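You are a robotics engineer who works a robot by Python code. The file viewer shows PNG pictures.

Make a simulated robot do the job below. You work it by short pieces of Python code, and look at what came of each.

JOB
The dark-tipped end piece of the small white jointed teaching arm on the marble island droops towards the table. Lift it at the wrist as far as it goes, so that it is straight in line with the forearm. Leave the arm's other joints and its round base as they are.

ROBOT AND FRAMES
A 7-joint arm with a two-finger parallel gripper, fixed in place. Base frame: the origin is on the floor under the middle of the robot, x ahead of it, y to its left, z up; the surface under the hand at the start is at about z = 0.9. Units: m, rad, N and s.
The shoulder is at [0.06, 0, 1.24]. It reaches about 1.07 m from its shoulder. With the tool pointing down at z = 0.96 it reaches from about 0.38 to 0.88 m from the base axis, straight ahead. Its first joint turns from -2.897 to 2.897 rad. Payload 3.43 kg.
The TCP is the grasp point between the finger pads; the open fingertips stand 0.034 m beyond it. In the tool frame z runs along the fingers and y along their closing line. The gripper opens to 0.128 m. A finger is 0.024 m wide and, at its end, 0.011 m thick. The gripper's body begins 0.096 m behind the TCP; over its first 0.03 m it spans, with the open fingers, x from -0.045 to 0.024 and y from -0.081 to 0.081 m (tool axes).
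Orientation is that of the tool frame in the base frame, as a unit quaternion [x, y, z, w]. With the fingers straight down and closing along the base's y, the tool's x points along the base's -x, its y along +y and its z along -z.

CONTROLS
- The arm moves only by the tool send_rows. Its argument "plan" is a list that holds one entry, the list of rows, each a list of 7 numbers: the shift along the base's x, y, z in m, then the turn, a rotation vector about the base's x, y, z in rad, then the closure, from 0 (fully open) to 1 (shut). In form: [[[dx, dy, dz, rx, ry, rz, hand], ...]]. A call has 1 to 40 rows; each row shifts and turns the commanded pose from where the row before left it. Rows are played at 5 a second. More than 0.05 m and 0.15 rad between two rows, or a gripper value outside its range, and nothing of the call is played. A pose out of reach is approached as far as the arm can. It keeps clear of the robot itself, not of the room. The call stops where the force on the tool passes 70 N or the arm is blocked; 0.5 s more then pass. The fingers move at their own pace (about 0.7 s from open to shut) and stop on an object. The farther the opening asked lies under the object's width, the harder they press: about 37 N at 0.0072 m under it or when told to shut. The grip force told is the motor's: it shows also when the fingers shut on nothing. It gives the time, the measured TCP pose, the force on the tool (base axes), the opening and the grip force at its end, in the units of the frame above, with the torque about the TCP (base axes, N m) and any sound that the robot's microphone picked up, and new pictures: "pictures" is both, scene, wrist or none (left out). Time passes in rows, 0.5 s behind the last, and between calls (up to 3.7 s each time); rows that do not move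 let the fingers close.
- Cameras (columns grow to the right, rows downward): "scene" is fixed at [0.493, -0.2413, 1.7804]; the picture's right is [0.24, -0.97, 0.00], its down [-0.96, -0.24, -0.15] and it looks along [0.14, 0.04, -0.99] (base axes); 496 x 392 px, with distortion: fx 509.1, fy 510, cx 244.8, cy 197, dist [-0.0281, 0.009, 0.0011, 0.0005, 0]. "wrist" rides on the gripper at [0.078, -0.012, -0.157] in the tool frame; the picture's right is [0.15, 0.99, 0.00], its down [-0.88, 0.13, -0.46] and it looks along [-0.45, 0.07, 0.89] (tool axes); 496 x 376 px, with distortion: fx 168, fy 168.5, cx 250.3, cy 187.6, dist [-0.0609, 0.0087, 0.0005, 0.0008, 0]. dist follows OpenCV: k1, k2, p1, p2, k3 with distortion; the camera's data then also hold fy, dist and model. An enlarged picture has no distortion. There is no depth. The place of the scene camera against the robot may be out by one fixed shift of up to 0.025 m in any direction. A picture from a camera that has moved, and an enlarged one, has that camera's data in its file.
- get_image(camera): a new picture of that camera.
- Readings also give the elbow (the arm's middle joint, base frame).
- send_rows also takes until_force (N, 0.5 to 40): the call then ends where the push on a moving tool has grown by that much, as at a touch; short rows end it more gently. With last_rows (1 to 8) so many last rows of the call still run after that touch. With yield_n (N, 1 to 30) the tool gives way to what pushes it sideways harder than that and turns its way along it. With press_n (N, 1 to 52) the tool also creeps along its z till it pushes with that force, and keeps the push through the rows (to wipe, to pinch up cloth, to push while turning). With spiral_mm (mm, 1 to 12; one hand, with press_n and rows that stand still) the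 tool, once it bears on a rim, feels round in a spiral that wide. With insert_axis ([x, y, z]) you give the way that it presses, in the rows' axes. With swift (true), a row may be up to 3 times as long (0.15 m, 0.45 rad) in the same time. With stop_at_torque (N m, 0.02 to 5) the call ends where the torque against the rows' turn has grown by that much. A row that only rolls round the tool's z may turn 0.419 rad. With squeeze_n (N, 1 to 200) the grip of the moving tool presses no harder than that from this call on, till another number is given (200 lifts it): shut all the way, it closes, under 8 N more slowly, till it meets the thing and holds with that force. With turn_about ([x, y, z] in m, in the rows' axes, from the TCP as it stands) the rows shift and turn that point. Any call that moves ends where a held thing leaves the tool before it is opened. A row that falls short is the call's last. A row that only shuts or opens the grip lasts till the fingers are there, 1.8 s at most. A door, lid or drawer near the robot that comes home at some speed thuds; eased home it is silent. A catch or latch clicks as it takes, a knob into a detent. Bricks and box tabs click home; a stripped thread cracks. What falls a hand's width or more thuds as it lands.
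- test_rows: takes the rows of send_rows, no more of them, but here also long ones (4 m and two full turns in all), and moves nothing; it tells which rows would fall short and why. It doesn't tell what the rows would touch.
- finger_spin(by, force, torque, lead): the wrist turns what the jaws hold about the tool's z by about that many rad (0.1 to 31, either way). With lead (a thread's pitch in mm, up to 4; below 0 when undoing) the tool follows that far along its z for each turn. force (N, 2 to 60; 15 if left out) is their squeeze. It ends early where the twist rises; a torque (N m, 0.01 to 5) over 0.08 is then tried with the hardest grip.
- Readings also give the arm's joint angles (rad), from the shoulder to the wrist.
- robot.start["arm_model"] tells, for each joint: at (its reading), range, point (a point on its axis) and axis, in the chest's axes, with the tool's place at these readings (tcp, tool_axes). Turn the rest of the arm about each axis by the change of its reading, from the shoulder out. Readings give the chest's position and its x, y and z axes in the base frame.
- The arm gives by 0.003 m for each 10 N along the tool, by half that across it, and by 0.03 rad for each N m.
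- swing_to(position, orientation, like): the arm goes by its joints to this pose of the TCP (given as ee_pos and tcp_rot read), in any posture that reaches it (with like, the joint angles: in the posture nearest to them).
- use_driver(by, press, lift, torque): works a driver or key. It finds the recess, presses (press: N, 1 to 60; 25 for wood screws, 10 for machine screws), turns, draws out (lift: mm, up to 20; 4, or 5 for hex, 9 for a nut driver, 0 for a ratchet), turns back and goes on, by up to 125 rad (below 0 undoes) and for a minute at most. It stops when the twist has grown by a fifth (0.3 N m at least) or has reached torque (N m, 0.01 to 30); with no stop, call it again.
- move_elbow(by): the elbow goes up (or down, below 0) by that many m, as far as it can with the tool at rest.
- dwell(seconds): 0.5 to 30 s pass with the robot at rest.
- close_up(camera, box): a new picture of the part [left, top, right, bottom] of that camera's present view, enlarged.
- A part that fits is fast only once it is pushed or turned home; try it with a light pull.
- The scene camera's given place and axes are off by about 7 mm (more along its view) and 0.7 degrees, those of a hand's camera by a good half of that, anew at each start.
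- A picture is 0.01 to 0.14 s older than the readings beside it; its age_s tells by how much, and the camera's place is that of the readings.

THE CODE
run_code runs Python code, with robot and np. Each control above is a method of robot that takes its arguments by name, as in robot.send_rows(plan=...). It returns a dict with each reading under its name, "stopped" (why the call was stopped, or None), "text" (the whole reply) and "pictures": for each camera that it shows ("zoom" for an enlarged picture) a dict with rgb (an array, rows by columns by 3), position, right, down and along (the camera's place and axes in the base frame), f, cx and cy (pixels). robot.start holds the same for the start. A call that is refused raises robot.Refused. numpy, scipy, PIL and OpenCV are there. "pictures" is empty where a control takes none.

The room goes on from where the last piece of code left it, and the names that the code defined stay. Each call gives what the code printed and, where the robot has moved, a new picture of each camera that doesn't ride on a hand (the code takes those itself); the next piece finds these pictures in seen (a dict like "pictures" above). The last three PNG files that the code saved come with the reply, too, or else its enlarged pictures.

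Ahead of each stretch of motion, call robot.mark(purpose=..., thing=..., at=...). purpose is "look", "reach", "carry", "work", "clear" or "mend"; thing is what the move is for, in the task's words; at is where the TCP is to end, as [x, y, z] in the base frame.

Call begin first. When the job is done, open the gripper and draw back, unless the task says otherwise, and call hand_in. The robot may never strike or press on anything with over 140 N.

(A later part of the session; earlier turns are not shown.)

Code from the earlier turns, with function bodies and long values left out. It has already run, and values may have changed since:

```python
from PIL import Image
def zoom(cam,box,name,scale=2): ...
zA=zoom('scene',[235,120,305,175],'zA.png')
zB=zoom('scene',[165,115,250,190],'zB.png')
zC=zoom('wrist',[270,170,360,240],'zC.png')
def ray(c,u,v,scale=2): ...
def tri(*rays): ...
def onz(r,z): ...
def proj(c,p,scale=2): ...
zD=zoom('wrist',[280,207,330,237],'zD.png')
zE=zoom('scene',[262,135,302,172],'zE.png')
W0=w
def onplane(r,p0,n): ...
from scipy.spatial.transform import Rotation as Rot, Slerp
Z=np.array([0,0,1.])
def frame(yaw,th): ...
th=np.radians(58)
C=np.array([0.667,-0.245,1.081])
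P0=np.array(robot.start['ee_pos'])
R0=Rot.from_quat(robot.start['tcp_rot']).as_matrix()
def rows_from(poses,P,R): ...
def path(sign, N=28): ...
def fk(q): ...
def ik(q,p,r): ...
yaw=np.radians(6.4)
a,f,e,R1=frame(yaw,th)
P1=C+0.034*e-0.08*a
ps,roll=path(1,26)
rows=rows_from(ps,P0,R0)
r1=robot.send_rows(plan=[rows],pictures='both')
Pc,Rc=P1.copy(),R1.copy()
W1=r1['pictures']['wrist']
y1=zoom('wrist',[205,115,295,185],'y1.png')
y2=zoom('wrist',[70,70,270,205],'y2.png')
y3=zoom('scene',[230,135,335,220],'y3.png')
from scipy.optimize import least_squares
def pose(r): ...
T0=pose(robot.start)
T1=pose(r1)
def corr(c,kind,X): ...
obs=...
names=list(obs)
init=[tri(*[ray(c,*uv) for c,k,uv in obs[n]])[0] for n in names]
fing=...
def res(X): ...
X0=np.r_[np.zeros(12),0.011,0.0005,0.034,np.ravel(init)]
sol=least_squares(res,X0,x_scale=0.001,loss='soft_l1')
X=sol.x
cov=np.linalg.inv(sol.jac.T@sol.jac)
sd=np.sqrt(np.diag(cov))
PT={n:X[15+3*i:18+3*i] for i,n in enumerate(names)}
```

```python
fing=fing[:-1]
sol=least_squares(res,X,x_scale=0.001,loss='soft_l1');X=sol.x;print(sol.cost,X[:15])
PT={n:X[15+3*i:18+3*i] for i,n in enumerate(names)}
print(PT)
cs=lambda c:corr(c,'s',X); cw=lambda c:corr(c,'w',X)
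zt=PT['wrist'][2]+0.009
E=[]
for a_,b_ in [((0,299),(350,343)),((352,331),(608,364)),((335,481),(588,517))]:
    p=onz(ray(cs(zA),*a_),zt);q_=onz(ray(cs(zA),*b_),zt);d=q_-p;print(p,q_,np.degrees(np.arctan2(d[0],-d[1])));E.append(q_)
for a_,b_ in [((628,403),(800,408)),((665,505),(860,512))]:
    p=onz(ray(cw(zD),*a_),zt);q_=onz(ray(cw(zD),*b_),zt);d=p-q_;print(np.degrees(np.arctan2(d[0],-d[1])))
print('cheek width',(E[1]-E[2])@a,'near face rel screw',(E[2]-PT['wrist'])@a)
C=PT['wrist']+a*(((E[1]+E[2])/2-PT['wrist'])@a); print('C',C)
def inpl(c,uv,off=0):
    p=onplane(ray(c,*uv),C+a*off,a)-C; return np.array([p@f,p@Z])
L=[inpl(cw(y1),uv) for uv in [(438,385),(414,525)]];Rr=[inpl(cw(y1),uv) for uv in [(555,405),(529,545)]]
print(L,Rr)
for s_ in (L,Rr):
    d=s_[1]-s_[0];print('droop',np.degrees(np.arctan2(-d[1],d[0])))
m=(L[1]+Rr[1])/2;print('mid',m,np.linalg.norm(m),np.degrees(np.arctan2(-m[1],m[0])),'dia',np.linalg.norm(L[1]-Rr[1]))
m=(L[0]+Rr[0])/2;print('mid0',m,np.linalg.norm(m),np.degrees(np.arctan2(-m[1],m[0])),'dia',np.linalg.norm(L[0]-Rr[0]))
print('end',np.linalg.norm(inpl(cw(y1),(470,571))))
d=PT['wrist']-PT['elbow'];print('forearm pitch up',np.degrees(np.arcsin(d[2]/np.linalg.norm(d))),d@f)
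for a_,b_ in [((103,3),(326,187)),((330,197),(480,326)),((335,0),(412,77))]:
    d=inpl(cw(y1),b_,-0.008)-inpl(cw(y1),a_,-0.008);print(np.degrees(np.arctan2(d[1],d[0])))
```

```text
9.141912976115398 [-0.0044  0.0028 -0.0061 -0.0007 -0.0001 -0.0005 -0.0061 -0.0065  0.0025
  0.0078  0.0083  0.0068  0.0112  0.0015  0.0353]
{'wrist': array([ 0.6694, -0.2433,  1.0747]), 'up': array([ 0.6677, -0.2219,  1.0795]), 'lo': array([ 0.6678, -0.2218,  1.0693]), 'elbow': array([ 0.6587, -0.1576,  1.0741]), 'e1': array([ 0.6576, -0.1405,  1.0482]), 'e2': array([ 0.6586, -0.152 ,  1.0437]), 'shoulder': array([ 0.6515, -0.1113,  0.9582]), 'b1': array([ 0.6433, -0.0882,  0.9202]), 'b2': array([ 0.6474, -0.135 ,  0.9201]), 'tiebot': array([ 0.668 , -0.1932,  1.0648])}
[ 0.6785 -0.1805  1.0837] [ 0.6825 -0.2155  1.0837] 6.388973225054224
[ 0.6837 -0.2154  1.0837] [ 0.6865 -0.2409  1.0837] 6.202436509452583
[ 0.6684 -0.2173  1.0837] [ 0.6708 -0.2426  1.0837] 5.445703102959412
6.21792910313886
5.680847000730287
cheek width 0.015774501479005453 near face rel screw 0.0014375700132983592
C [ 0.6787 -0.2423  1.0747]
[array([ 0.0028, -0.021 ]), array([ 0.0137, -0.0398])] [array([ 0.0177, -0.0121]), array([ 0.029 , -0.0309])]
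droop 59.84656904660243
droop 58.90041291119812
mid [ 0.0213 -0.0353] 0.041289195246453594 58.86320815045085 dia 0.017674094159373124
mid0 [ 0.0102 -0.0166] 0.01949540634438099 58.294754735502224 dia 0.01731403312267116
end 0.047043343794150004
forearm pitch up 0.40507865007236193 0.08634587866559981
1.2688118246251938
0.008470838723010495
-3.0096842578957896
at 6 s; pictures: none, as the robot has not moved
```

```python
yaw=np.radians(6.2); SG=0.033; DP=0.019
def gp(t,dp=None):
    a_,f_,e_,R_=frame(yaw,t); return C+SG*e_-(DP if dp is None else dp)*a_,R_
a,f,e,_=frame(yaw,th)
P2,R2=gp(np.radians(58))
sl=Slerp([0,1],Rot.from_matrix([Rc,R2]))
ps=[]
for s,sl_ in [(0.2,0.4),(0.48,0.8),(0.74,1),(0.92,1),(1,1)]:
    d=P2-Pc; ax=(d@a)*a
    ps.append((Pc+ax*s+(d-ax)*sl_,sl(sl_).as_matrix(),0.6+0.13*s))
rows=rows_from(ps,Pc,Rc)
print(P2,robot.test_rows(plan=[rows])['text'])
robot.mark(purpose='reach',thing='dark-tipped end piece of the teaching arm',at=[float(x) for x in P2])
r2=robot.send_rows(plan=[rows],pictures='wrist'); print(r2['text']); Pc,Rc=P2.copy(),R2.copy()
print(Rot.from_matrix(R2).as_quat())
v1=zoom('wrist',[205,135,305,210],'v1.png')
v2=zoom('wrist',[40,60,300,230],'v2.png')
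v3=zoom('scene',[240,125,325,190],'v3.png')
```

```text
[ 0.6617 -0.2617  1.0467] would fall short: row 5 (row 5: joint 3, 7 at its end (1 is at the shoulder); short by 0.008 m and 0.017 rad; another posture of the arm reaches the last pose)
time_s: 7.7
ee_pos: [0.6534, -0.2612, 1.0469]
tcp_rot: [0.666, 0.24, 0.687, 0.164]
contact_force: [0.2, -0.4, 0.3]
torque: [-0.05, 0.01, 0.01]
grip_width: 0.0339
grip_force: 0.0
joint angles: [0.197, 1.981, 2.566, 2.075, 2.637, 1.861, 3.004]
elbow: [0.4594, -0.1004, 1.3814]
out of reach, approached as far as the arm can: row 5 (row 5: joint 3, 7 at its end (1 is at the shoulder); short by 0.008 m and 0.017 rad)
joints allow a turn about the tool's z of: [0.0, -6.283]
chest position: [0.0608, 0.0003, 1.24]
chest axes: [[1.0, -0.0003, 0.0001], [0.0003, 1.0, 0.0], [-0.0001, 0.0, 1.0]]
[0.6682 0.2314 0.6893 0.1579]
v1.png {'position': array([ 0.4909, -0.227 ,  1.1052]), 'right': array([ 0.0865, -0.7423,  0.6644]), 'down': array([-0.3886, -0.6392, -0.6636]), 'along': array([ 0.9173, -0.2009, -0.3438]), 'f': 823.2, 'cx': 224.6, 'cy': 262.5, 'age_s': 0.015} (375, 496, 3)
v2.png {'position': array([ 0.4909, -0.227 ,  1.1052]), 'right': array([ 0.0865, -0.7423,  0.6644]), 'down': array([-0.3886, -0.6392, -0.6636]), 'along': array([ 0.9173, -0.2009, -0.3438]), 'f': 290.6, 'cx': 406.6, 'cy': 270.5, 'age_s': 0.015} (375, 496, 3)
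v3.png {'position': array([ 0.493 , -0.2413,  1.7804]), 'right': array([ 0.2438, -0.9698,  0.    ]), 'down': array([-0.9594, -0.2412, -0.1465]), 'along': array([ 0.1421,  0.0357, -0.9892]), 'f': 2966.1, 'cx': 28.1, 'cy': 424.0, 'age_s': 0.038} (388, 496, 3)
at 8 s; pictures: scene, v1.png, v2.png, v3.png
```

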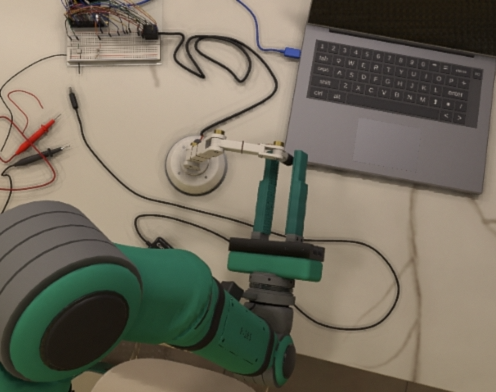

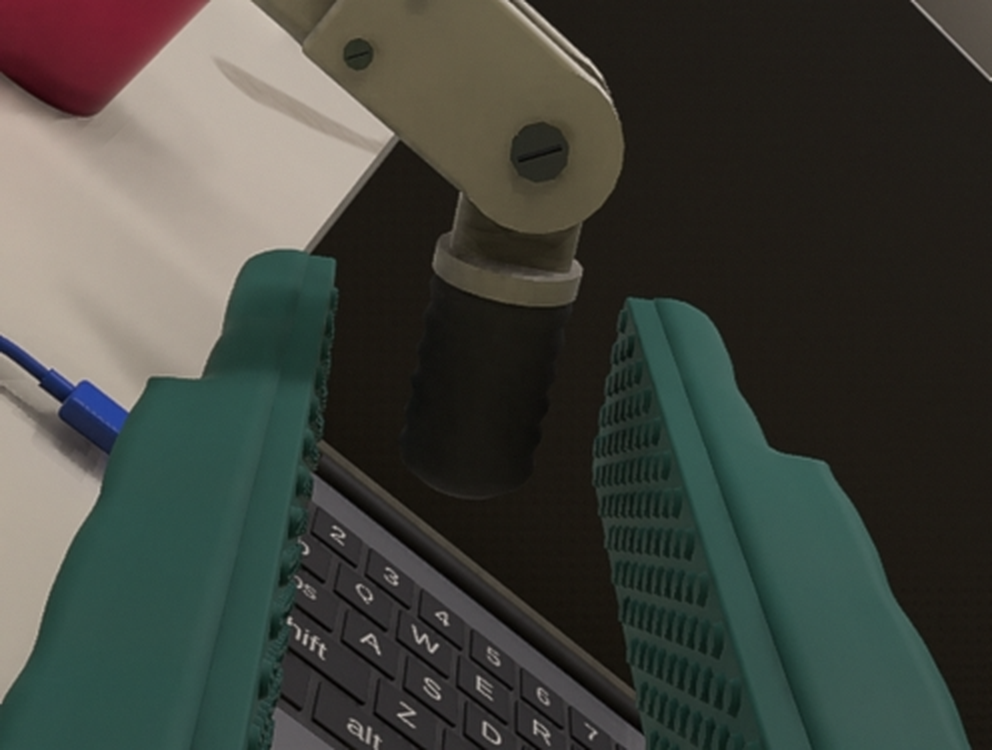

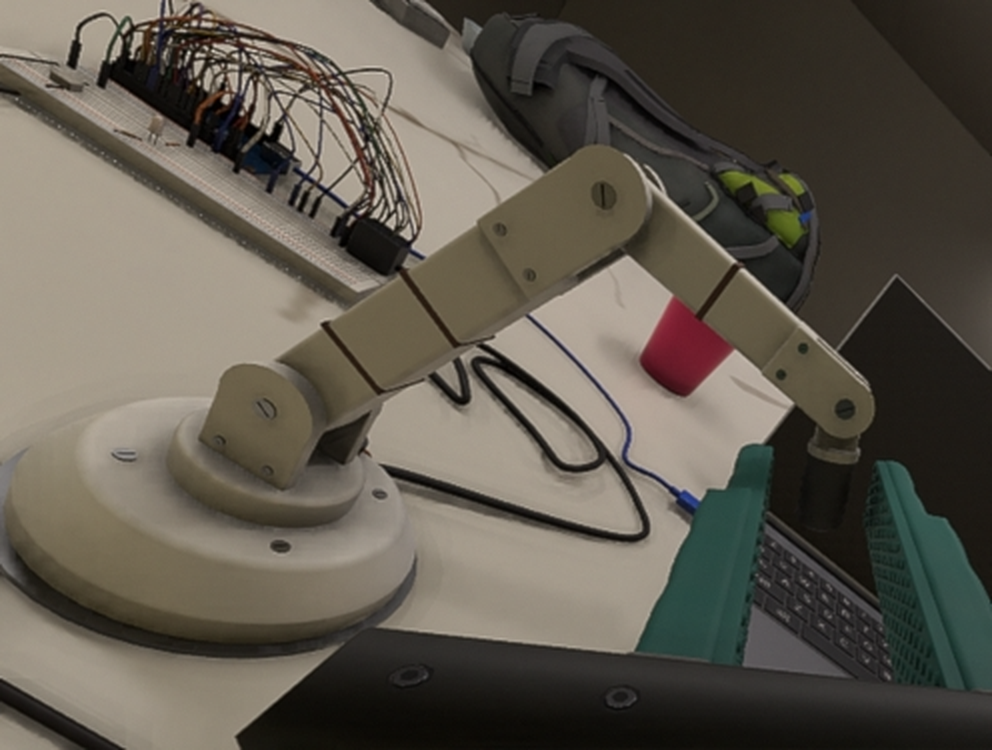

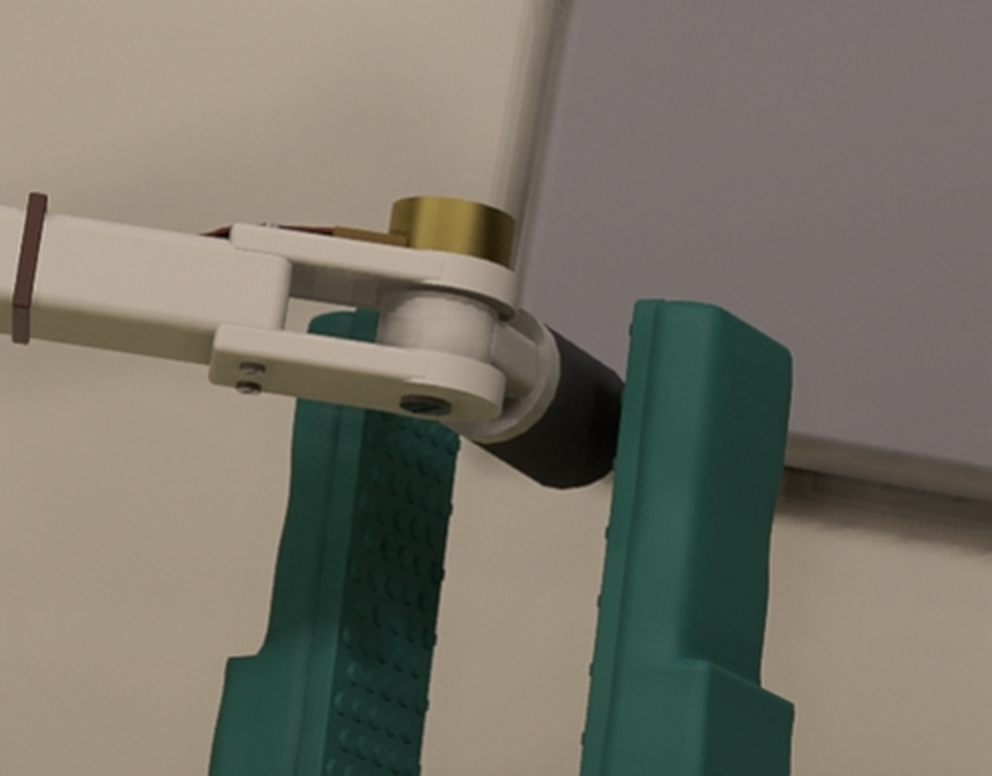

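```python
T2=pose(r2)
obs['wrist']+=[(v1,'w',(539,152)),(v2,'w',(845,409)),(v3,'s',(425,406))]
obs['lo']+=[(v1,'w',(357,54)),(v2,'w',(780,374))]
obs['up']+=[(v2,'w',(803,348))]
obs['elbow']+=[(v2,'w',(603,195))];obs['e1']+=[(v2,'w',(500,229))];obs['e2']+=[(v2,'w',(530,275))]
obs['shoulder']+=[(v2,'w',(266,409))];obs['b1']+=[(v2,'w',(124,455))];obs['b2']+=[(v2,'w',(280,546))]
fing+=[(v1,'w',T2,0.0339,1,-1,(335,259)),(v1,'w',T2,0.0339,1,1,(627,298)),(v3,'s',T2,0.0339,1,1,(636,300))]
sol=least_squares(res,X,x_scale=0.001,loss='soft_l1');X=sol.x;print(sol.cost,X[:15]);print(res(X).round(1))
PT={n:X[15+3*i:18+3*i] for i,n in enumerate(names)};print(PT)
Cn=PT['wrist']+0.0093*a;print(Cn,C)
print('hinge in tool',T2[1].T@(Cn-T2[0]))
print('zero row:',robot.test_rows(plan=[[[0,0,0,0,0,0,0.73]]])['text'])
print('back 4mm:',robot.test_rows(plan=[[[-0.004,0,0,0,0,0,0.73]]])['text'])
print('fwd 8mm:',robot.test_rows(plan=[[[0.008,0,0,0,0,0,0.73]]])['text'])
for dr in (0.02,0.04,0.06): print('fwd 8mm roll',dr,robot.test_rows(plan=[[[0.008,0,0,*map(float,-dr*a),0.73]]])['text'])
q=np.array(r2['joint angles']);P,R,pts,axs=fk(q);J=np.vstack([np.cross(axs,P-pts).T,axs.T])
n=np.linalg.svd(J)[2][-1];print('null',n,'elbow dz',(fk(q+0.01*n)[2][3]-pts[3])/0.01)
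print('fk',P,r2['ee_pos'])
```

```text
59.93568781439256 [ 0.0009  0.0065 -0.0002  0.0089 -0.0154 -0.0286 -0.0115 -0.0109  0.0255
 -0.0042  0.0197 -0.0088  0.0096 -0.0001  0.032 ]
[ 0.3  2.2 -0.1  1.8 -3.1 -5.7 -1.  -0.9  2.1 -0.5  2.2 -1.  -0.5 -0.6
 -2.   0.1 -0.6  0.5 -1.  -1.  -0.4 -0.1  0.1  0.1 -0.3  1.1  0.2  0.5
  0.4 -0.   0.4  0.   0.2  0.   0.5 -0.4 -0.2 -0.3  0.3  0.8  0.6  0.
 -0.2  0.3 -0.3 -1.3 -0.5 -0.5 -0.   1.1  0.4  0.9  0.7 -0.6  0.1 -0.1
 -0.2  1.7  0.9 -0.3  0.1 -0.5 -0.5  1.4  0.8  0.1  0.  -1.  -0.4  0.6
  0.3  0.1  0.1 -2.1  0.2  1.  -0.5  0.1  0.2 -1.9  0.9  0.6  0.3  3.7
 -0.3  0.2  0.1 -2.8  0.3  1.  -0.8  0.7  0.4 -0.3  0.5 -2.1 -0.6 -2.4
 -2.5 -7.8  1.5  0.1 -0.1 -4.1 -1.9 -2.6  1.2 -0.2  0.1  6.9 -1.8  0.6
  0.7  0.4 -0.2]
{'wrist': array([ 0.6649, -0.2447,  1.0729]), 'up': array([ 0.663 , -0.2239,  1.0773]), 'lo': array([ 0.663 , -0.224 ,  1.0673]), 'elbow': array([ 0.6534, -0.1617,  1.0708]), 'e1': array([ 0.6519, -0.1456,  1.0454]), 'e2': array([ 0.653 , -0.1568,  1.041 ]), 'shoulder': array([ 0.6451, -0.1186,  0.9561]), 'b1': array([ 0.6367, -0.0967,  0.9176]), 'b2': array([ 0.6412, -0.1422,  0.9193]), 'tiebot': array([ 0.6628, -0.1963,  1.0623])}
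[ 0.6742 -0.2437  1.0729] [ 0.6787 -0.2423  1.0747]
hinge in tool [0.0301 0.0017 0.0225]
zero row: every row is in reach
back 4mm: every row is in reach
fwd 8mm: every row is in reach
fwd 8mm roll 0.02 every row is in reach
fwd 8mm roll 0.04 every row is in reach
fwd 8mm roll 0.06 every row is in reach
null [-0.4421 -0.263  -0.5213  0.      0.3964  0.2589  0.4893] elbow dz [ 0.0735  0.1532 -0.0978]
fk [ 0.6535 -0.2608  1.0469] [0.6534, -0.2612, 1.0469]
at 8 s; pictures: scene
```

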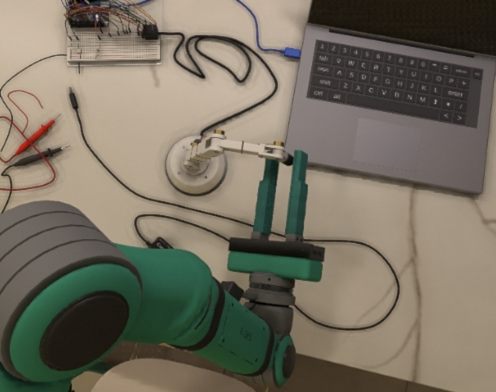

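```python
g=robot.get_image(camera='wrist');print(g['text'],g.keys())
def camB(c): return np.column_stack([c['right'],c['down'],c['along']])
for nm,c,T in [('0',W0,T0),('1',W1,T1),('2call',r2['pictures']['wrist'],T2),('2zoom',v1,T2),('now',g['pictures']['wrist'],T2)]:
    print(nm,c['position'],T[1].T@(c['position']-T[0]),Rot.from_matrix(T[1].T@camB(c)).as_rotvec())
```

```text
taken dict_keys(['stopped', 'text', 'taken', 'pictures'])
0 [ 0.4453 -0.387   1.3617] [ 0.0776 -0.0115 -0.1563] [-0.389  -0.3347  1.3927]
1 [ 0.4276 -0.2394  1.1136] [ 0.0773 -0.0098 -0.1564] [-0.394  -0.3344  1.3961]
2call [ 0.4909 -0.227   1.1052] [ 0.077  -0.0118 -0.1578] [-0.3887 -0.3381  1.3952]
2zoom [ 0.4909 -0.227   1.1052] [ 0.077  -0.0118 -0.1578] [-0.3887 -0.3381  1.3952]
now [ 0.4909 -0.227   1.1052] [ 0.077  -0.0118 -0.1578] [-0.3887 -0.3381  1.3952]
at 8 s; pictures: none, as the robot has not moved
```

```python
frames=[(T0,W0,0.1279),(T1,W1,0.0511),(T2,v1,0.0339)]
def fid(c):
    return int(np.argmin([np.linalg.norm(np.array(c['position'])-F[1]['position']) for F in frames]))
Mp=np.array([0.0777,-0.0117,-0.157]); MR=Rot.from_rotvec([-0.390,-0.3355,1.3945]).as_matrix()
def toolpose(i,Y):
    d=Y[15+7*i:22+7*i];T=frames[i][0]
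    return T[0]+d[:3],Rot.from_rotvec(d[3:6]).as_matrix()@T[1],frames[i][2]+d[6]
def cam2(c,k,Y):
    if k=='s': return corr(c,'s',Y)
    p,R,_=toolpose(fid(c),Y); c=dict(c); B=R@MR
    c['position']=p+R@Mp; c['right'],c['down'],c['along']=B.T
    return corr(c,'w',Y)
def res2(Y,verbose=False):
    nf=len(frames);o=15+7*nf
    out=list(Y[0:3]/[0.0025,0.0025,0.004])+list(Y[3:6]/0.005)+list(Y[6:9]/0.012)+list(Y[9:12]/0.009)+[(Y[12]-0.0115)/0.001,(Y[13]-0.001)/0.001,(Y[14]-0.034)/0.001]
    for i in range(nf):
        d=Y[15+7*i:22+7*i]; out+=list(d[:3]/0.0007)+list(d[3:6]/0.003)+[d[6]/0.0003]
        p,R,_=toolpose(i,Y);c=frames[i][1]
        out+=list((p+R@Mp-c['position'])/0.001)+list(Rot.from_matrix(R@MR@camB(c).T).as_rotvec()/0.003)
    if verbose: print('prior',np.round(out,1))
    for i,n in enumerate(names):
        p=Y[o+3*i:o+3+3*i]; rr=[]
        for c,k,uv in obs[n]: rr+=list((proj(cam2(c,k,Y),p)-uv)/2.0)
        out+=rr
        if verbose: print(n,np.round(rr,1))
    for c,k,T,wd,sx,sy,uv in fing:
        i=int(np.argmin([abs(F[2]-wd)+np.linalg.norm(F[0][0]-T[0]) for F in frames]));P,R,wd=toolpose(i,Y)
        p=P+R@[sx*Y[12],sy*(wd/2+Y[13]),Y[14]]
        rr=list((proj(cam2(c,k,Y),p)-uv)/2.5);out+=rr
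        if verbose: print('fing',k,i,sx,sy,np.round(rr,1))
    return np.array(out)
Y0=np.r_[np.zeros(12),0.011,0.001,0.034,np.zeros(21),np.ravel([PT[n] for n in names])]
sol=least_squares(res2,Y0,x_scale=0.001,loss='soft_l1');Y=sol.x;print(sol.cost,Y[:15]);res2(Y,True)
o=15+7*len(frames);PT={n:Y[o+3*i:o+3+3*i] for i,n in enumerate(names)};print(PT)
Cn=PT['wrist']+0.0093*a;P,R,_=toolpose(2,Y);print(Cn,'hinge in tool',R.T@(Cn-P))
```

```text
10.683435585056603 [-0.0017  0.0033  0.001   0.0029 -0.003   0.0038 -0.0041 -0.0083  0.0218
  0.0042  0.0084  0.0049  0.0114  0.0009  0.0344]
prior [-0.7  1.3  0.2  0.6 -0.6  0.8 -0.3 -0.7  1.8  0.5  0.9  0.5 -0.1 -0.1
  0.4 -0.3  0.6 -0.3 -0.1  0.3  0.8  0.2 -0.1  0.1  0.6  0.1 -0.   0.2
  0.4 -1.1  0.5  0.4 -0.  -0.5 -0.3 -0.5  1.1 -0.3  0.   0.2  0.8 -0.1
 -0.4 -0.6  0.5  0.1  0.2  0.   0.7 -0.1  0.3  0.1 -0.6 -0.2]
wrist [-0.1 -0.3  0.1 -0.1  0.1  0.1  0.4  0.3  0.  -0.2  0.1  0.   0.1  0.3
 -0.2  0.5]
up [-0.3  0.1  0.2  0.4  0.4  0.3 -0.   0.5  0.1  0.4]
lo [-0.1 -0.1  0.1 -0.1  0.1 -0.1  0.1  0.2  0.   0.   0.5  0.5]
elbow [-0.4  0.   0.2  0.1  0.3  0.2]
e1 [-0.  -0.   0.2 -0.2 -0.2  0.2]
e2 [ 0.4 -0.1 -0.  -0.2 -0.5 -0.1]
shoulder [ 0.6 -0.2 -0.1  0.1 -0.7 -0.5]
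b1 [-0.3  0.  -0.   0.1 -0.2 -0.4  0.4 -0.4]
b2 [-0.   0.  -0.1  0.1  0.1 -0.1]
tiebot [ 0.6 -0.  -0.1 -0.1 -0.6 -0.6]
fing w 1 1 -1 [-0.2 -0.5]
fing w 1 1 1 [-0.1  0. ]
fing s 1 1 -1 [0.  0.3]
fing s 1 -1 -1 [-0.2 -0. ]
fing s 1 1 1 [ 0.4 -0. ]
fing w 0 -1 1 [-0.5  0. ]
fing w 2 1 -1 [ 0.1 -0.2]
fing w 2 1 1 [-0.2  0.3]
fing s 2 1 1 [0.2 0.2]
{'wrist': array([ 0.6675, -0.2444,  1.0748]), 'up': array([ 0.6657, -0.2236,  1.0797]), 'lo': array([ 0.6658, -0.2235,  1.0697]), 'elbow': array([ 0.6567, -0.1612,  1.0746]), 'e1': array([ 0.6555, -0.1447,  1.0499]), 'e2': array([ 0.6565, -0.1559,  1.0454]), 'shoulder': array([ 0.6491, -0.1166,  0.963 ]), 'b1': array([ 0.6409, -0.0941,  0.9261]), 'b2': array([ 0.6449, -0.1394,  0.9264]), 'tiebot': array([ 0.6659, -0.1957,  1.0655])}
[ 0.6767 -0.2434  1.0748] hinge in tool [0.0322 0.0027 0.0252]
at 8 s; pictures: none, as the robot has not moved
```

```python
C=Cn.copy()
cs=lambda c:cam2(c,'s',Y); cw=lambda c:cam2(c,'w',Y)
zt=PT['wrist'][2]+0.009
for a_,b_ in [((0,299),(350,343)),((352,331),(608,364))]:
    p=onz(ray(cs(zA),*a_),zt);q_=onz(ray(cs(zA),*b_),zt);d=q_-p;print('yaw',np.degrees(np.arctan2(d[0],-d[1])))
L=[inpl(cw(y1),uv) for uv in [(438,385),(414,525)]];Rr=[inpl(cw(y1),uv) for uv in [(555,405),(529,545)]]
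m=(L[1]+Rr[1])/2;print('droop',np.degrees(np.arctan2(-m[1],m[0])),'dia',np.linalg.norm(L[1]-Rr[1]))
Pc,Rc,_=toolpose(2,Y)
print('tool roll now',np.degrees(np.arctan2(Rc[2,0],-Rc[:,0]@f)))
DP=0.021; SG=0.0325
t3=np.radians(56.5)
P3,R3=gp(t3)
ps=[(P3,R3,0.76),(P3,R3,0.76),(P3,R3,1.0)]+[(P3,R3,1.0)]*3
rows=rows_from(ps,Pc,Rc);print(np.round(rows[0],4))
tt=robot.test_rows(plan=[rows])['text'];print(P3,tt)
if 'every row' in tt:
    robot.mark(purpose='reach',thing='dark-tipped end piece of the teaching arm',at=[float(x) for x in P3])
    r3=robot.send_rows(plan=[rows],squeeze_n=6,pictures='wrist'); print(r3['text']); Pc,Rc=P3.copy(),R3.copy()
    print(Rot.from_matrix(R3).as_quat())
    u1=zoom('wrist',[205,135,305,210],'u1.png')
    u2=zoom('wrist',[40,60,300,230],'u2.png')
    u3=zoom('scene',[240,125,325,190],'u3.png')
```

```text
yaw 6.508924281411779
yaw 6.322646714436351
droop 59.36623051167298 dia 0.017099930255391544
tool roll now 56.83787832452585
[ 0.0045 -0.002   0.0013 -0.0056 -0.0032 -0.0039  0.76  ]
[ 0.6578 -0.2635  1.0477] every row is in reach
time_s: 10.3
ee_pos: [0.6578, -0.2644, 1.048]
tcp_rot: [0.665, 0.242, 0.686, 0.167]
contact_force: [1.1, -0.6, 0.0]
mean force: [0.05, -0.18, 0.01]
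torque: [-0.01, 0.0, -0.03]
grip_width: 0.0149
grip_force: 7.9
joint angles: [0.197, 1.984, 2.566, 2.063, 2.639, 1.847, 3.004]
elbow: [0.4598, -0.1019, 1.3821]
joints allow a turn about the tool's z of: [0.0, -6.283]
chest position: [0.0608, 0.0003, 1.24]
chest axes: [[1.0, 0.0002, 0.0001], [-0.0002, 1.0, 0.0001], [-0.0001, -0.0001, 1.0]]
[0.6651 0.2401 0.6871 0.1669]
u1.png {'position': array([ 0.4971, -0.2291,  1.1076]), 'right': array([ 0.082 , -0.7385,  0.6692]), 'down': array([-0.3888, -0.6419, -0.6608]), 'along': array([ 0.9176, -0.206 , -0.3399]), 'f': 823.2, 'cx': 224.6, 'cy': 262.5, 'age_s': 0.024} (375, 496, 3)
u2.png {'position': array([ 0.4971, -0.2291,  1.1076]), 'right': array([ 0.082 , -0.7385,  0.6692]), 'down': array([-0.3888, -0.6419, -0.6608]), 'along': array([ 0.9176, -0.206 , -0.3399]), 'f': 290.6, 'cx': 406.6, 'cy': 270.5, 'age_s': 0.024} (375, 496, 3)
u3.png {'position': array([ 0.493 , -0.2413,  1.7804]), 'right': array([ 0.2438, -0.9698,  0.    ]), 'down': array([-0.9594, -0.2412, -0.1465]), 'along': array([ 0.1421,  0.0357, -0.9892]), 'f': 2966.1, 'cx': 28.1, 'cy': 424.0, 'age_s': 0.047} (388, 496, 3)
at 10 s; pictures: scene, u1.png, u2.png, u3.png
```

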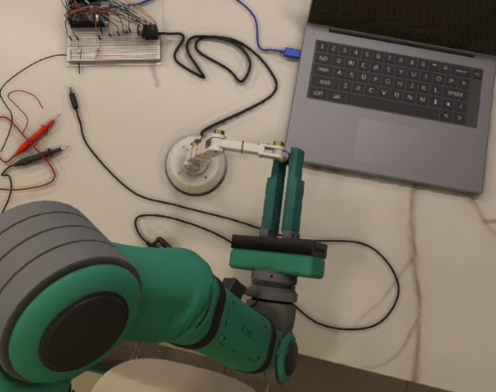

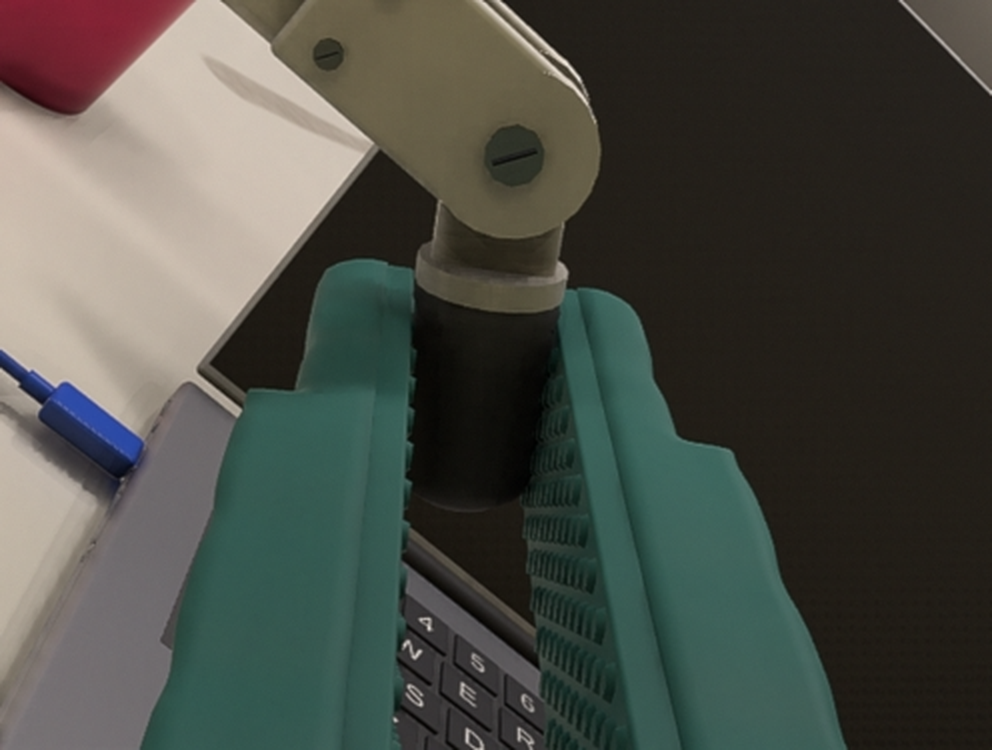

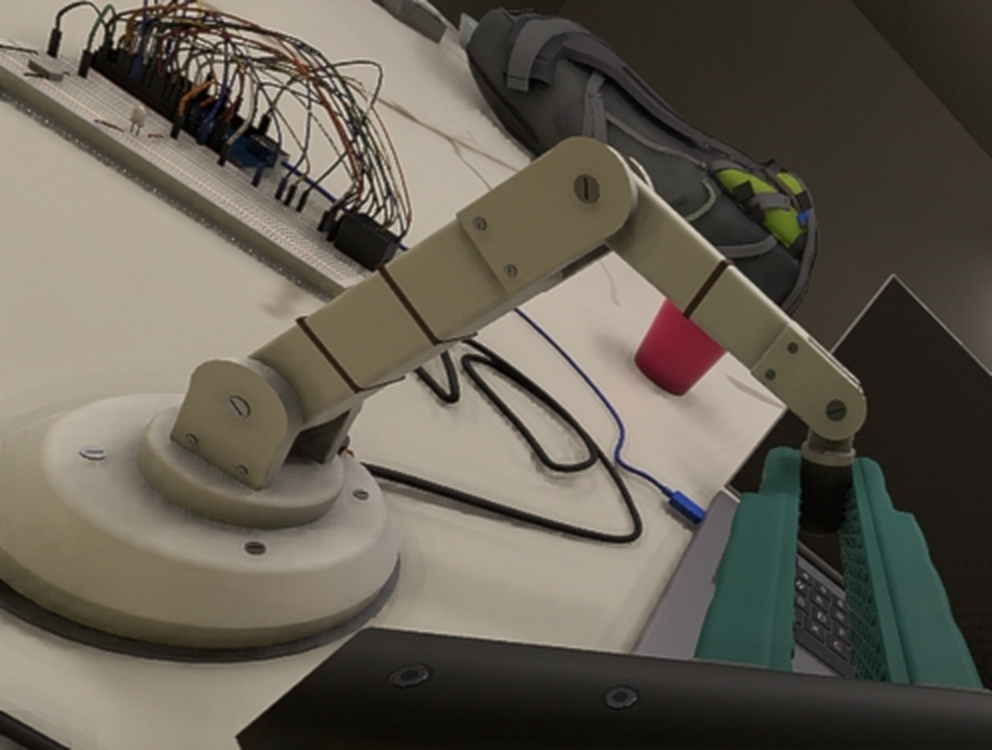

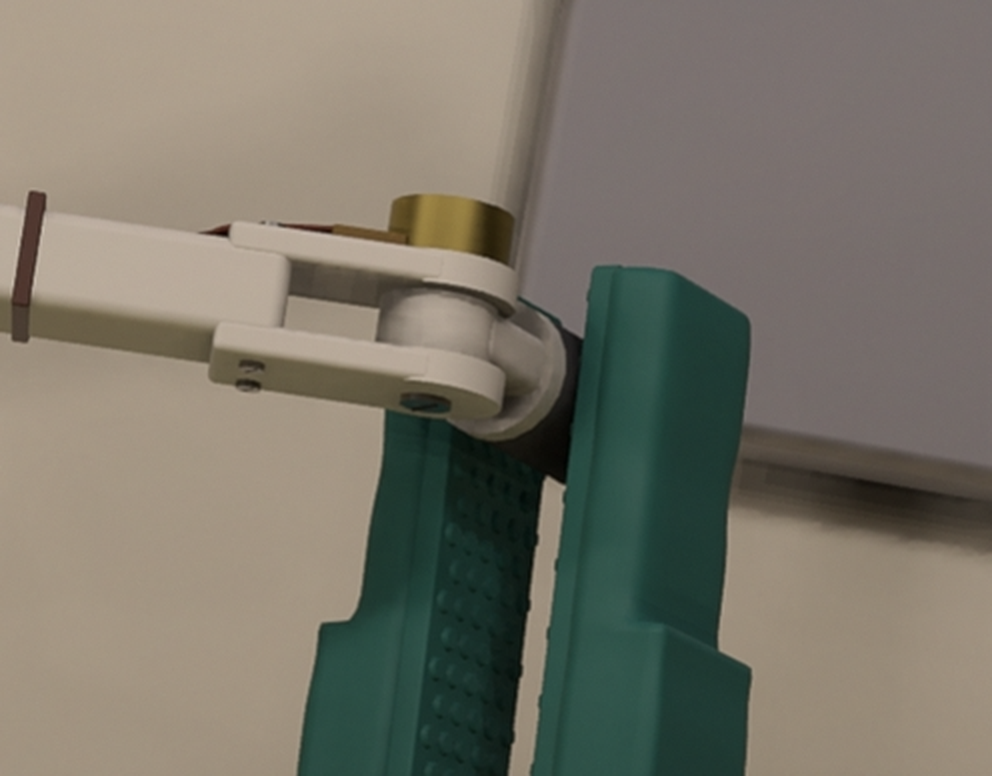

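```python
def intool(c,uv,zt_):
    # back-project a wrist-camera pixel to a plane z=zt_ of the tool frame
    cc=dict(c);cc['position']=Mp.copy();cc['right'],cc['down'],cc['along']=MR.T
    cc=corr(cc,'w',Y); return onz(ray(cc,*uv),zt_)
H=intool(u1,(514,155),DP-0.0093);print('hinge in tool',H,'elbow',intool(u2,(587,187),DP-0.0093-0.0017),'sh',intool(u2,(239,406),DP-0.0093-0.004))
H[2]=DP
Cw=Pc+Rc@H; print(Cw,C)
Pg,Rg=Pc.copy(),Rc.copy()
axw=np.array([np.cos(np.radians(6.3)),np.sin(np.radians(6.3)),0])
def arc(deg):
    Q=Rot.from_rotvec(-axw*np.radians(deg)).as_matrix(); return Cw+Q@(Pg-Cw),Q@Rg
ps=[(*arc(d),1.0) for d in [1.5,4.5,8,12,16,20,24,27.5,30]]
rows=rows_from(ps,Pc,Rc)
allrows=rows_from(ps+[(*arc(d),1.0) for d in range(35,61,5)],Pc,Rc)
tt=robot.test_rows(plan=[allrows])['text'];print(tt,ps[-1][0],arc(56.5)[0])
if 'every row' in tt:
    robot.mark(purpose='work',thing='dark-tipped end piece of the teaching arm',at=[float(x) for x in arc(56.5)[0]])
    r4=robot.send_rows(plan=[rows],pictures='wrist'); print(r4['text']); Pc,Rc=ps[-1][:2]
    print(Rot.from_matrix(Rc).as_quat())
    u1=zoom('wrist',[205,135,305,210],'u1.png')
    u2=zoom('wrist',[40,60,300,230],'u2.png')
    u3=zoom('scene',[240,125,325,190],'u3.png')
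```

```text
hinge in tool [ 0.0325 -0.0002  0.0117] elbow [ 0.079  -0.0702  0.01  ] sh [ 0.0105 -0.1695  0.0077]
[ 0.6767 -0.2432  1.0747] [ 0.6767 -0.2434  1.0748]
every row is in reach [ 0.659  -0.2745  1.0604] [ 0.6593 -0.2778  1.0749]
time_s: 12.7
ee_pos: [0.6572, -0.2749, 1.0614]
tcp_rot: [0.58, 0.406, 0.621, 0.337]
contact_force: [0.0, 0.9, 0.5]
torque: [-0.01, 0.0, 0.01]
grip_width: 0.0149
grip_force: 8.0
joint angles: [0.093, 1.923, 2.405, 2.056, 2.73, 1.902, 2.642]
elbow: [0.4736, -0.0652, 1.3629]
joints allow a turn about the tool's z of: [0.524, -5.76]
chest position: [0.0607, 0.0003, 1.24]
chest axes: [[1.0, -0.0001, 0.0001], [0.0001, 1.0, 0.0], [-0.0001, 0.0, 1.0]]
[0.58   0.404  0.6208 0.3391]
u1.png {'position': array([ 0.4953, -0.2181,  1.0865]), 'right': array([ 0.0346, -0.3098,  0.9502]), 'down': array([-0.3598, -0.8909, -0.2773]), 'along': array([ 0.9324, -0.3323, -0.1423]), 'f': 823.2, 'cx': 224.6, 'cy': 262.5, 'age_s': 0.018} (375, 496, 3)
u2.png {'position': array([ 0.4953, -0.2181,  1.0865]), 'right': array([ 0.0346, -0.3098,  0.9502]), 'down': array([-0.3598, -0.8909, -0.2773]), 'along': array([ 0.9324, -0.3323, -0.1423]), 'f': 290.6, 'cx': 406.6, 'cy': 270.5, 'age_s': 0.018} (375, 496, 3)
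u3.png {'position': array([ 0.493 , -0.2413,  1.7804]), 'right': array([ 0.2438, -0.9698,  0.    ]), 'down': array([-0.9594, -0.2412, -0.1465]), 'along': array([ 0.1421,  0.0357, -0.9892]), 'f': 2966.1, 'cx': 28.1, 'cy': 424.0, 'age_s': 0.04} (388, 496, 3)
at 13 s; pictures: scene, u1.png, u2.png, u3.png
```

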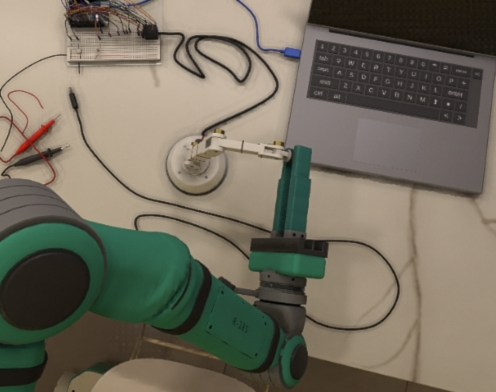

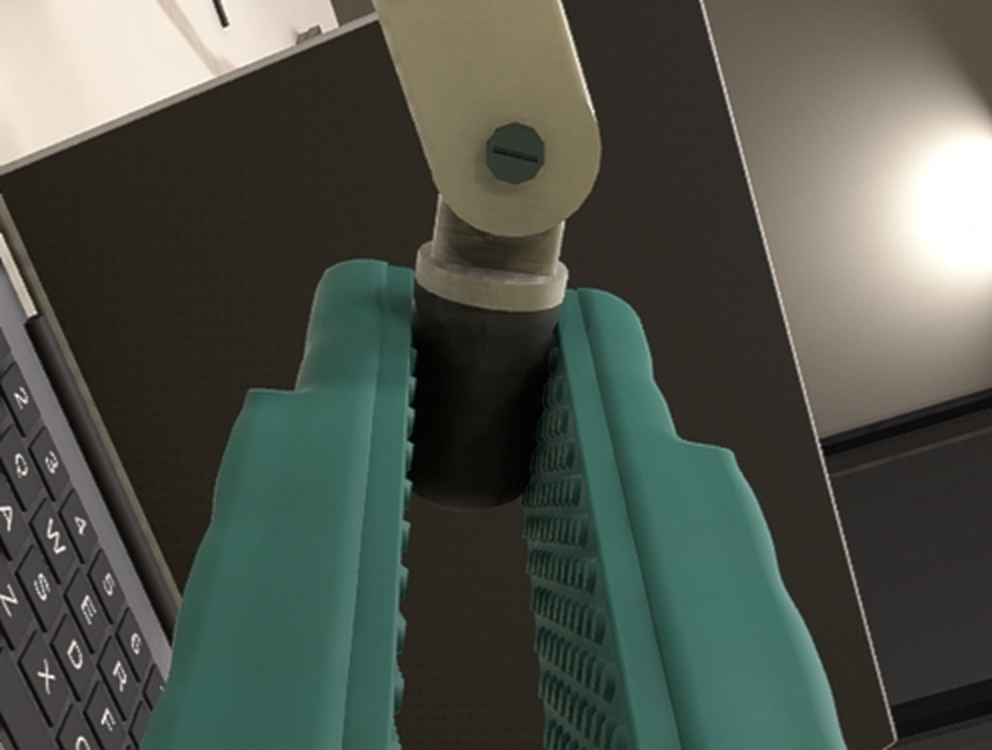

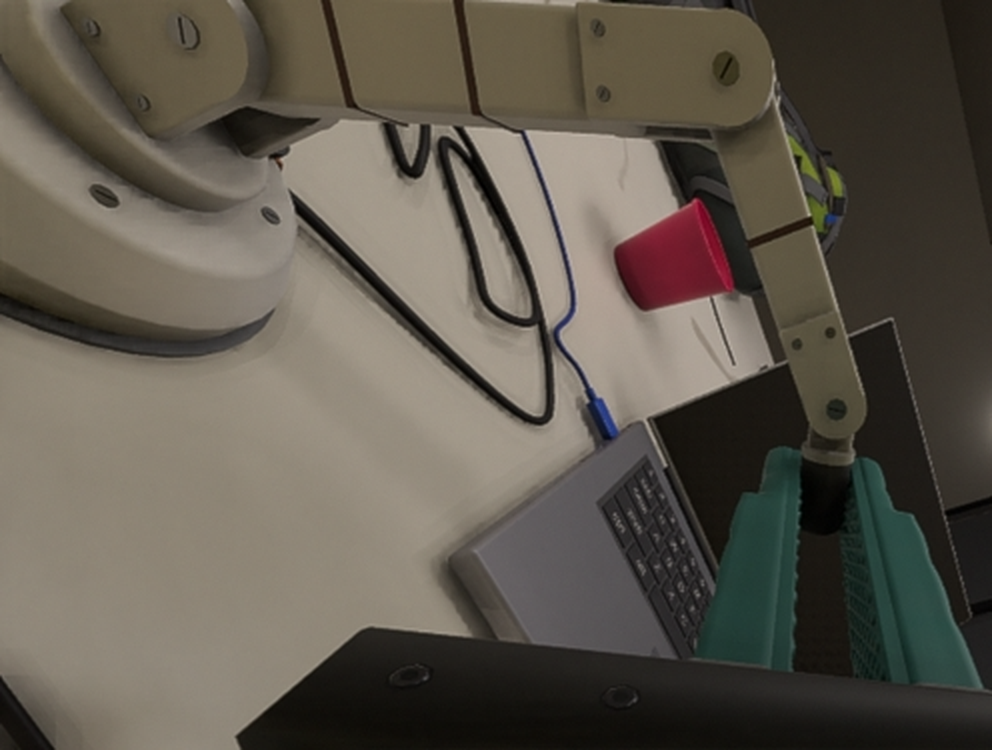

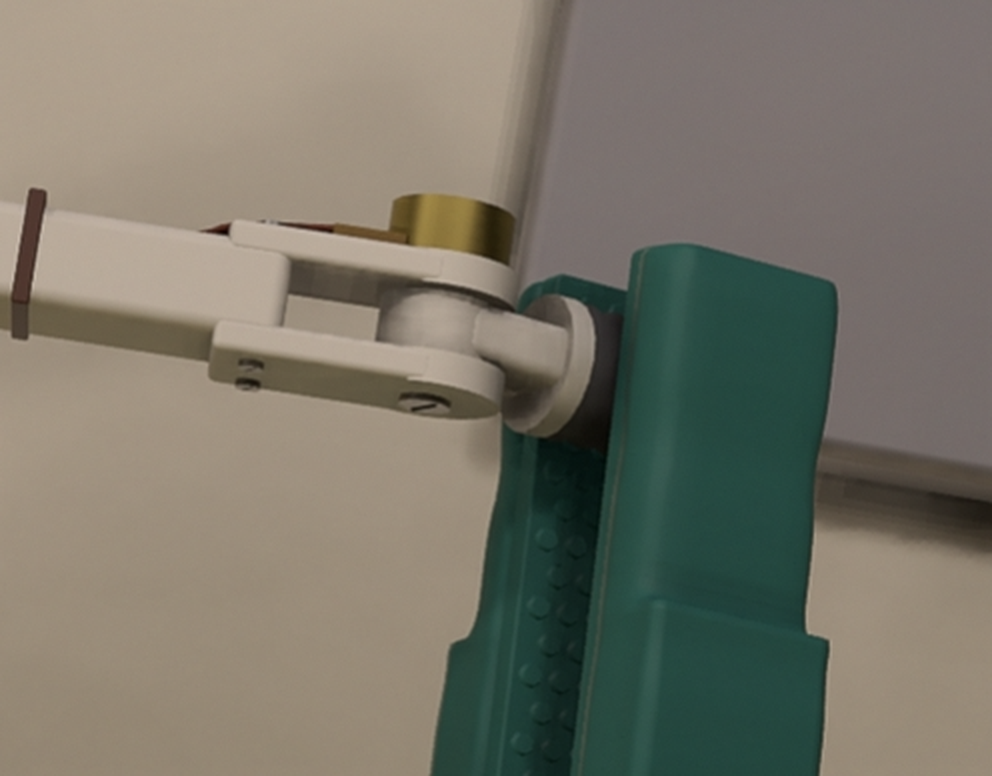

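```python
import cv2
def track(z0,z1,pts,hw=14):
    g0=cv2.cvtColor(z0['rgb'],cv2.COLOR_RGB2GRAY).astype(np.float32);g1=cv2.cvtColor(z1['rgb'],cv2.COLOR_RGB2GRAY).astype(np.float32)
    g0=cv2.resize(g0,None,fx=2,fy=2,interpolation=cv2.INTER_CUBIC);g1=cv2.resize(g1,None,fx=2,fy=2,interpolation=cv2.INTER_CUBIC)
    for n,(u,v) in pts.items():
        h=2*hw;s=25
        m=cv2.matchTemplate(g1[v-h-s:v+h+s,u-h-s:u+h+s],g0[v-h:v+h,u-h:u+h],cv2.TM_CCOEFF_NORMED)
        _,mx,_,l=cv2.minMaxLoc(m);print(n,(l[0]-s,l[1]-s),round(mx,2),'mm/px %.2f'%(750/z0['f']/2))
zB2=zoom('scene',[165,115,250,190],'zB2.png')
BP={'b1':(202,601),'b2':(480,643),'b3':(250,330),'shoulder':(326,538),'elbow':(585,387),'pot':(570,160),'tie':(852,368)}
track(zB,zB2,BP)
h=intool(u2,(836,409),DP-0.0093);el=intool(u2,(726,68),DP-0.0093-0.0017);sh=intool(u2,(187,32),DP-0.0093-0.004)
def ang(v): return np.degrees(np.arctan2(-v[1],v[0]))
print(h,el,sh,'forearm',ang(el-h),'elbow angle',ang(sh-el)-ang(el-h))
h0=np.array([0.0325,-0.0002]);e0=np.array([0.079,-0.0702]);s0=np.array([0.0105,-0.1695]);print('before',ang(e0-h0),ang(s0-e0)-ang(e0-h0))
print('screws mid',ang((intool(u2,(796,344),DP-0.009)+intool(u2,(830,332),DP-0.009))/2-h))
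```

```text
zB2.png {'position': array([ 0.493 , -0.2413,  1.7804]), 'right': array([ 0.2438, -0.9698,  0.    ]), 'down': array([-0.9594, -0.2412, -0.1465]), 'along': array([ 0.1421,  0.0357, -0.9892]), 'f': 2631.4, 'cx': 441.2, 'cy': 423.8, 'age_s': 0.04} (388, 496, 3)
b1 (5, -8) 0.96 mm/px 0.14
b2 (4, -1) 0.98 mm/px 0.14
b3 (11, -6) 0.97 mm/px 0.14
shoulder (8, -4) 0.94 mm/px 0.14
elbow (-1, -5) 0.99 mm/px 0.14
pot (0, -2) 0.87 mm/px 0.14
tie (-1, -4) 0.99 mm/px 0.14
[ 0.033  -0.0004  0.0117] [ 0.1073 -0.038   0.01  ] [ 0.0961 -0.156   0.0077] forearm 26.84244966462351 elbow angle 68.54586738068318
before 56.40447987914702 68.19454996412084
screws mid 27.061703136497098
at 13 s; pictures: zB2.png
```

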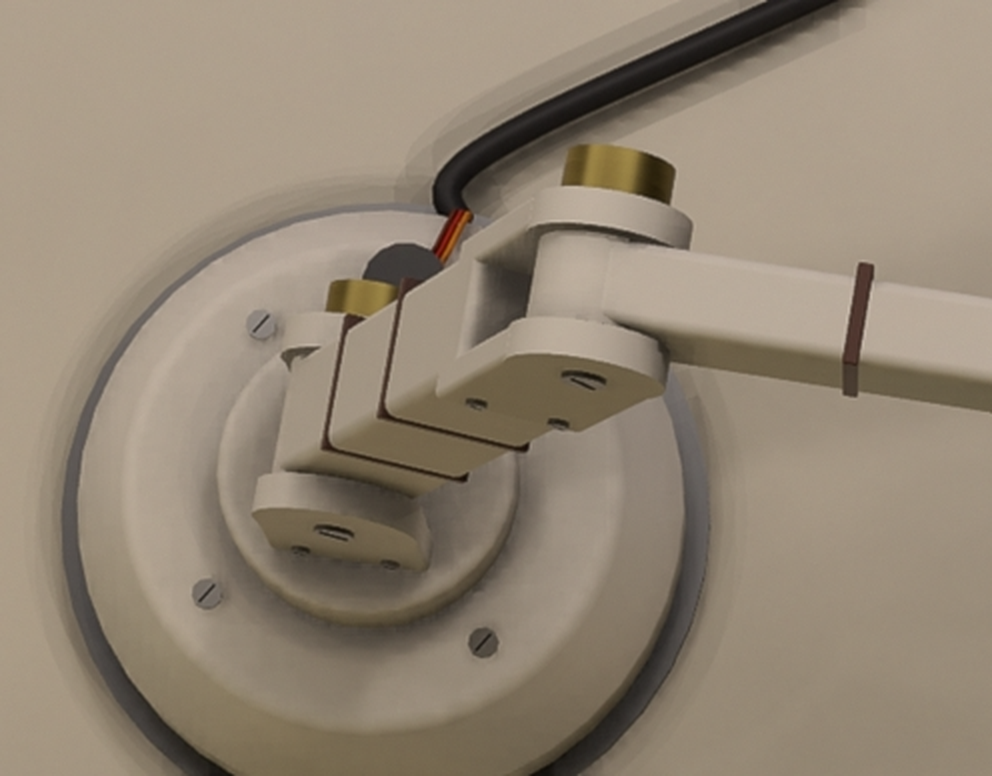

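```python
d1=robot.dwell(seconds=1.0);print(d1['text'])
k1=zoom('wrist',[20,40,150,160],'k1.png')
k2=zoom('wrist',[90,40,270,176],'k2.png')
zB3=zoom('scene',[165,115,250,190],'zB3.png');track(zB,zB3,BP)
```

```text
time_s: 13.7
ee_pos: [0.6573, -0.2749, 1.0616]
tcp_rot: [0.58, 0.406, 0.621, 0.337]
contact_force: [-1.3, -0.2, -1.0]
mean force: [-0.07, 0.04, -0.39]
torque: [0.0, -0.02, 0.01]
grip_width: 0.0149
grip_force: 7.9
joint angles: [0.093, 1.923, 2.403, 2.056, 2.73, 1.902, 2.641]
elbow: [0.4736, -0.0652, 1.3629]
chest position: [0.0607, 0.0003, 1.24]
chest axes: [[1.0, -0.0001, 0.0], [0.0001, 1.0, 0.0], [0.0, 0.0, 1.0]]
k1.png {'position': array([ 0.4953, -0.2182,  1.0866]), 'right': array([ 0.0348, -0.3092,  0.9504]), 'down': array([-0.3593, -0.8913, -0.2768]), 'along': array([ 0.9326, -0.3318, -0.1421]), 'f': 458.8, 'cx': 742.4, 'cy': 452.3, 'age_s': 0.015} (375, 496, 3)
k2.png {'position': array([ 0.4953, -0.2182,  1.0866]), 'right': array([ 0.0348, -0.3092,  0.9504]), 'down': array([-0.3593, -0.8913, -0.2768]), 'along': array([ 0.9326, -0.3318, -0.1421]), 'f': 419.1, 'cx': 442.4, 'cy': 404.0, 'age_s': 0.015} (375, 496, 3)
zB3.png {'position': array([ 0.493 , -0.2413,  1.7804]), 'right': array([ 0.2438, -0.9698,  0.    ]), 'down': array([-0.9594, -0.2412, -0.1465]), 'along': array([ 0.1421,  0.0357, -0.9892]), 'f': 2631.4, 'cx': 441.2, 'cy': 423.8, 'age_s': 0.037} (388, 496, 3)
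b1 (5, -8) 0.96 mm/px 0.14
b2 (4, -2) 0.98 mm/px 0.14
b3 (11, -6) 0.97 mm/px 0.14
shoulder (8, -4) 0.95 mm/px 0.14
elbow (-1, -5) 0.99 mm/px 0.14
pot (0, -3) 0.86 mm/px 0.14
tie (-1, -4) 0.99 mm/px 0.14
at 14 s; pictures: scene, k1.png, k2.png, zB3.png
```

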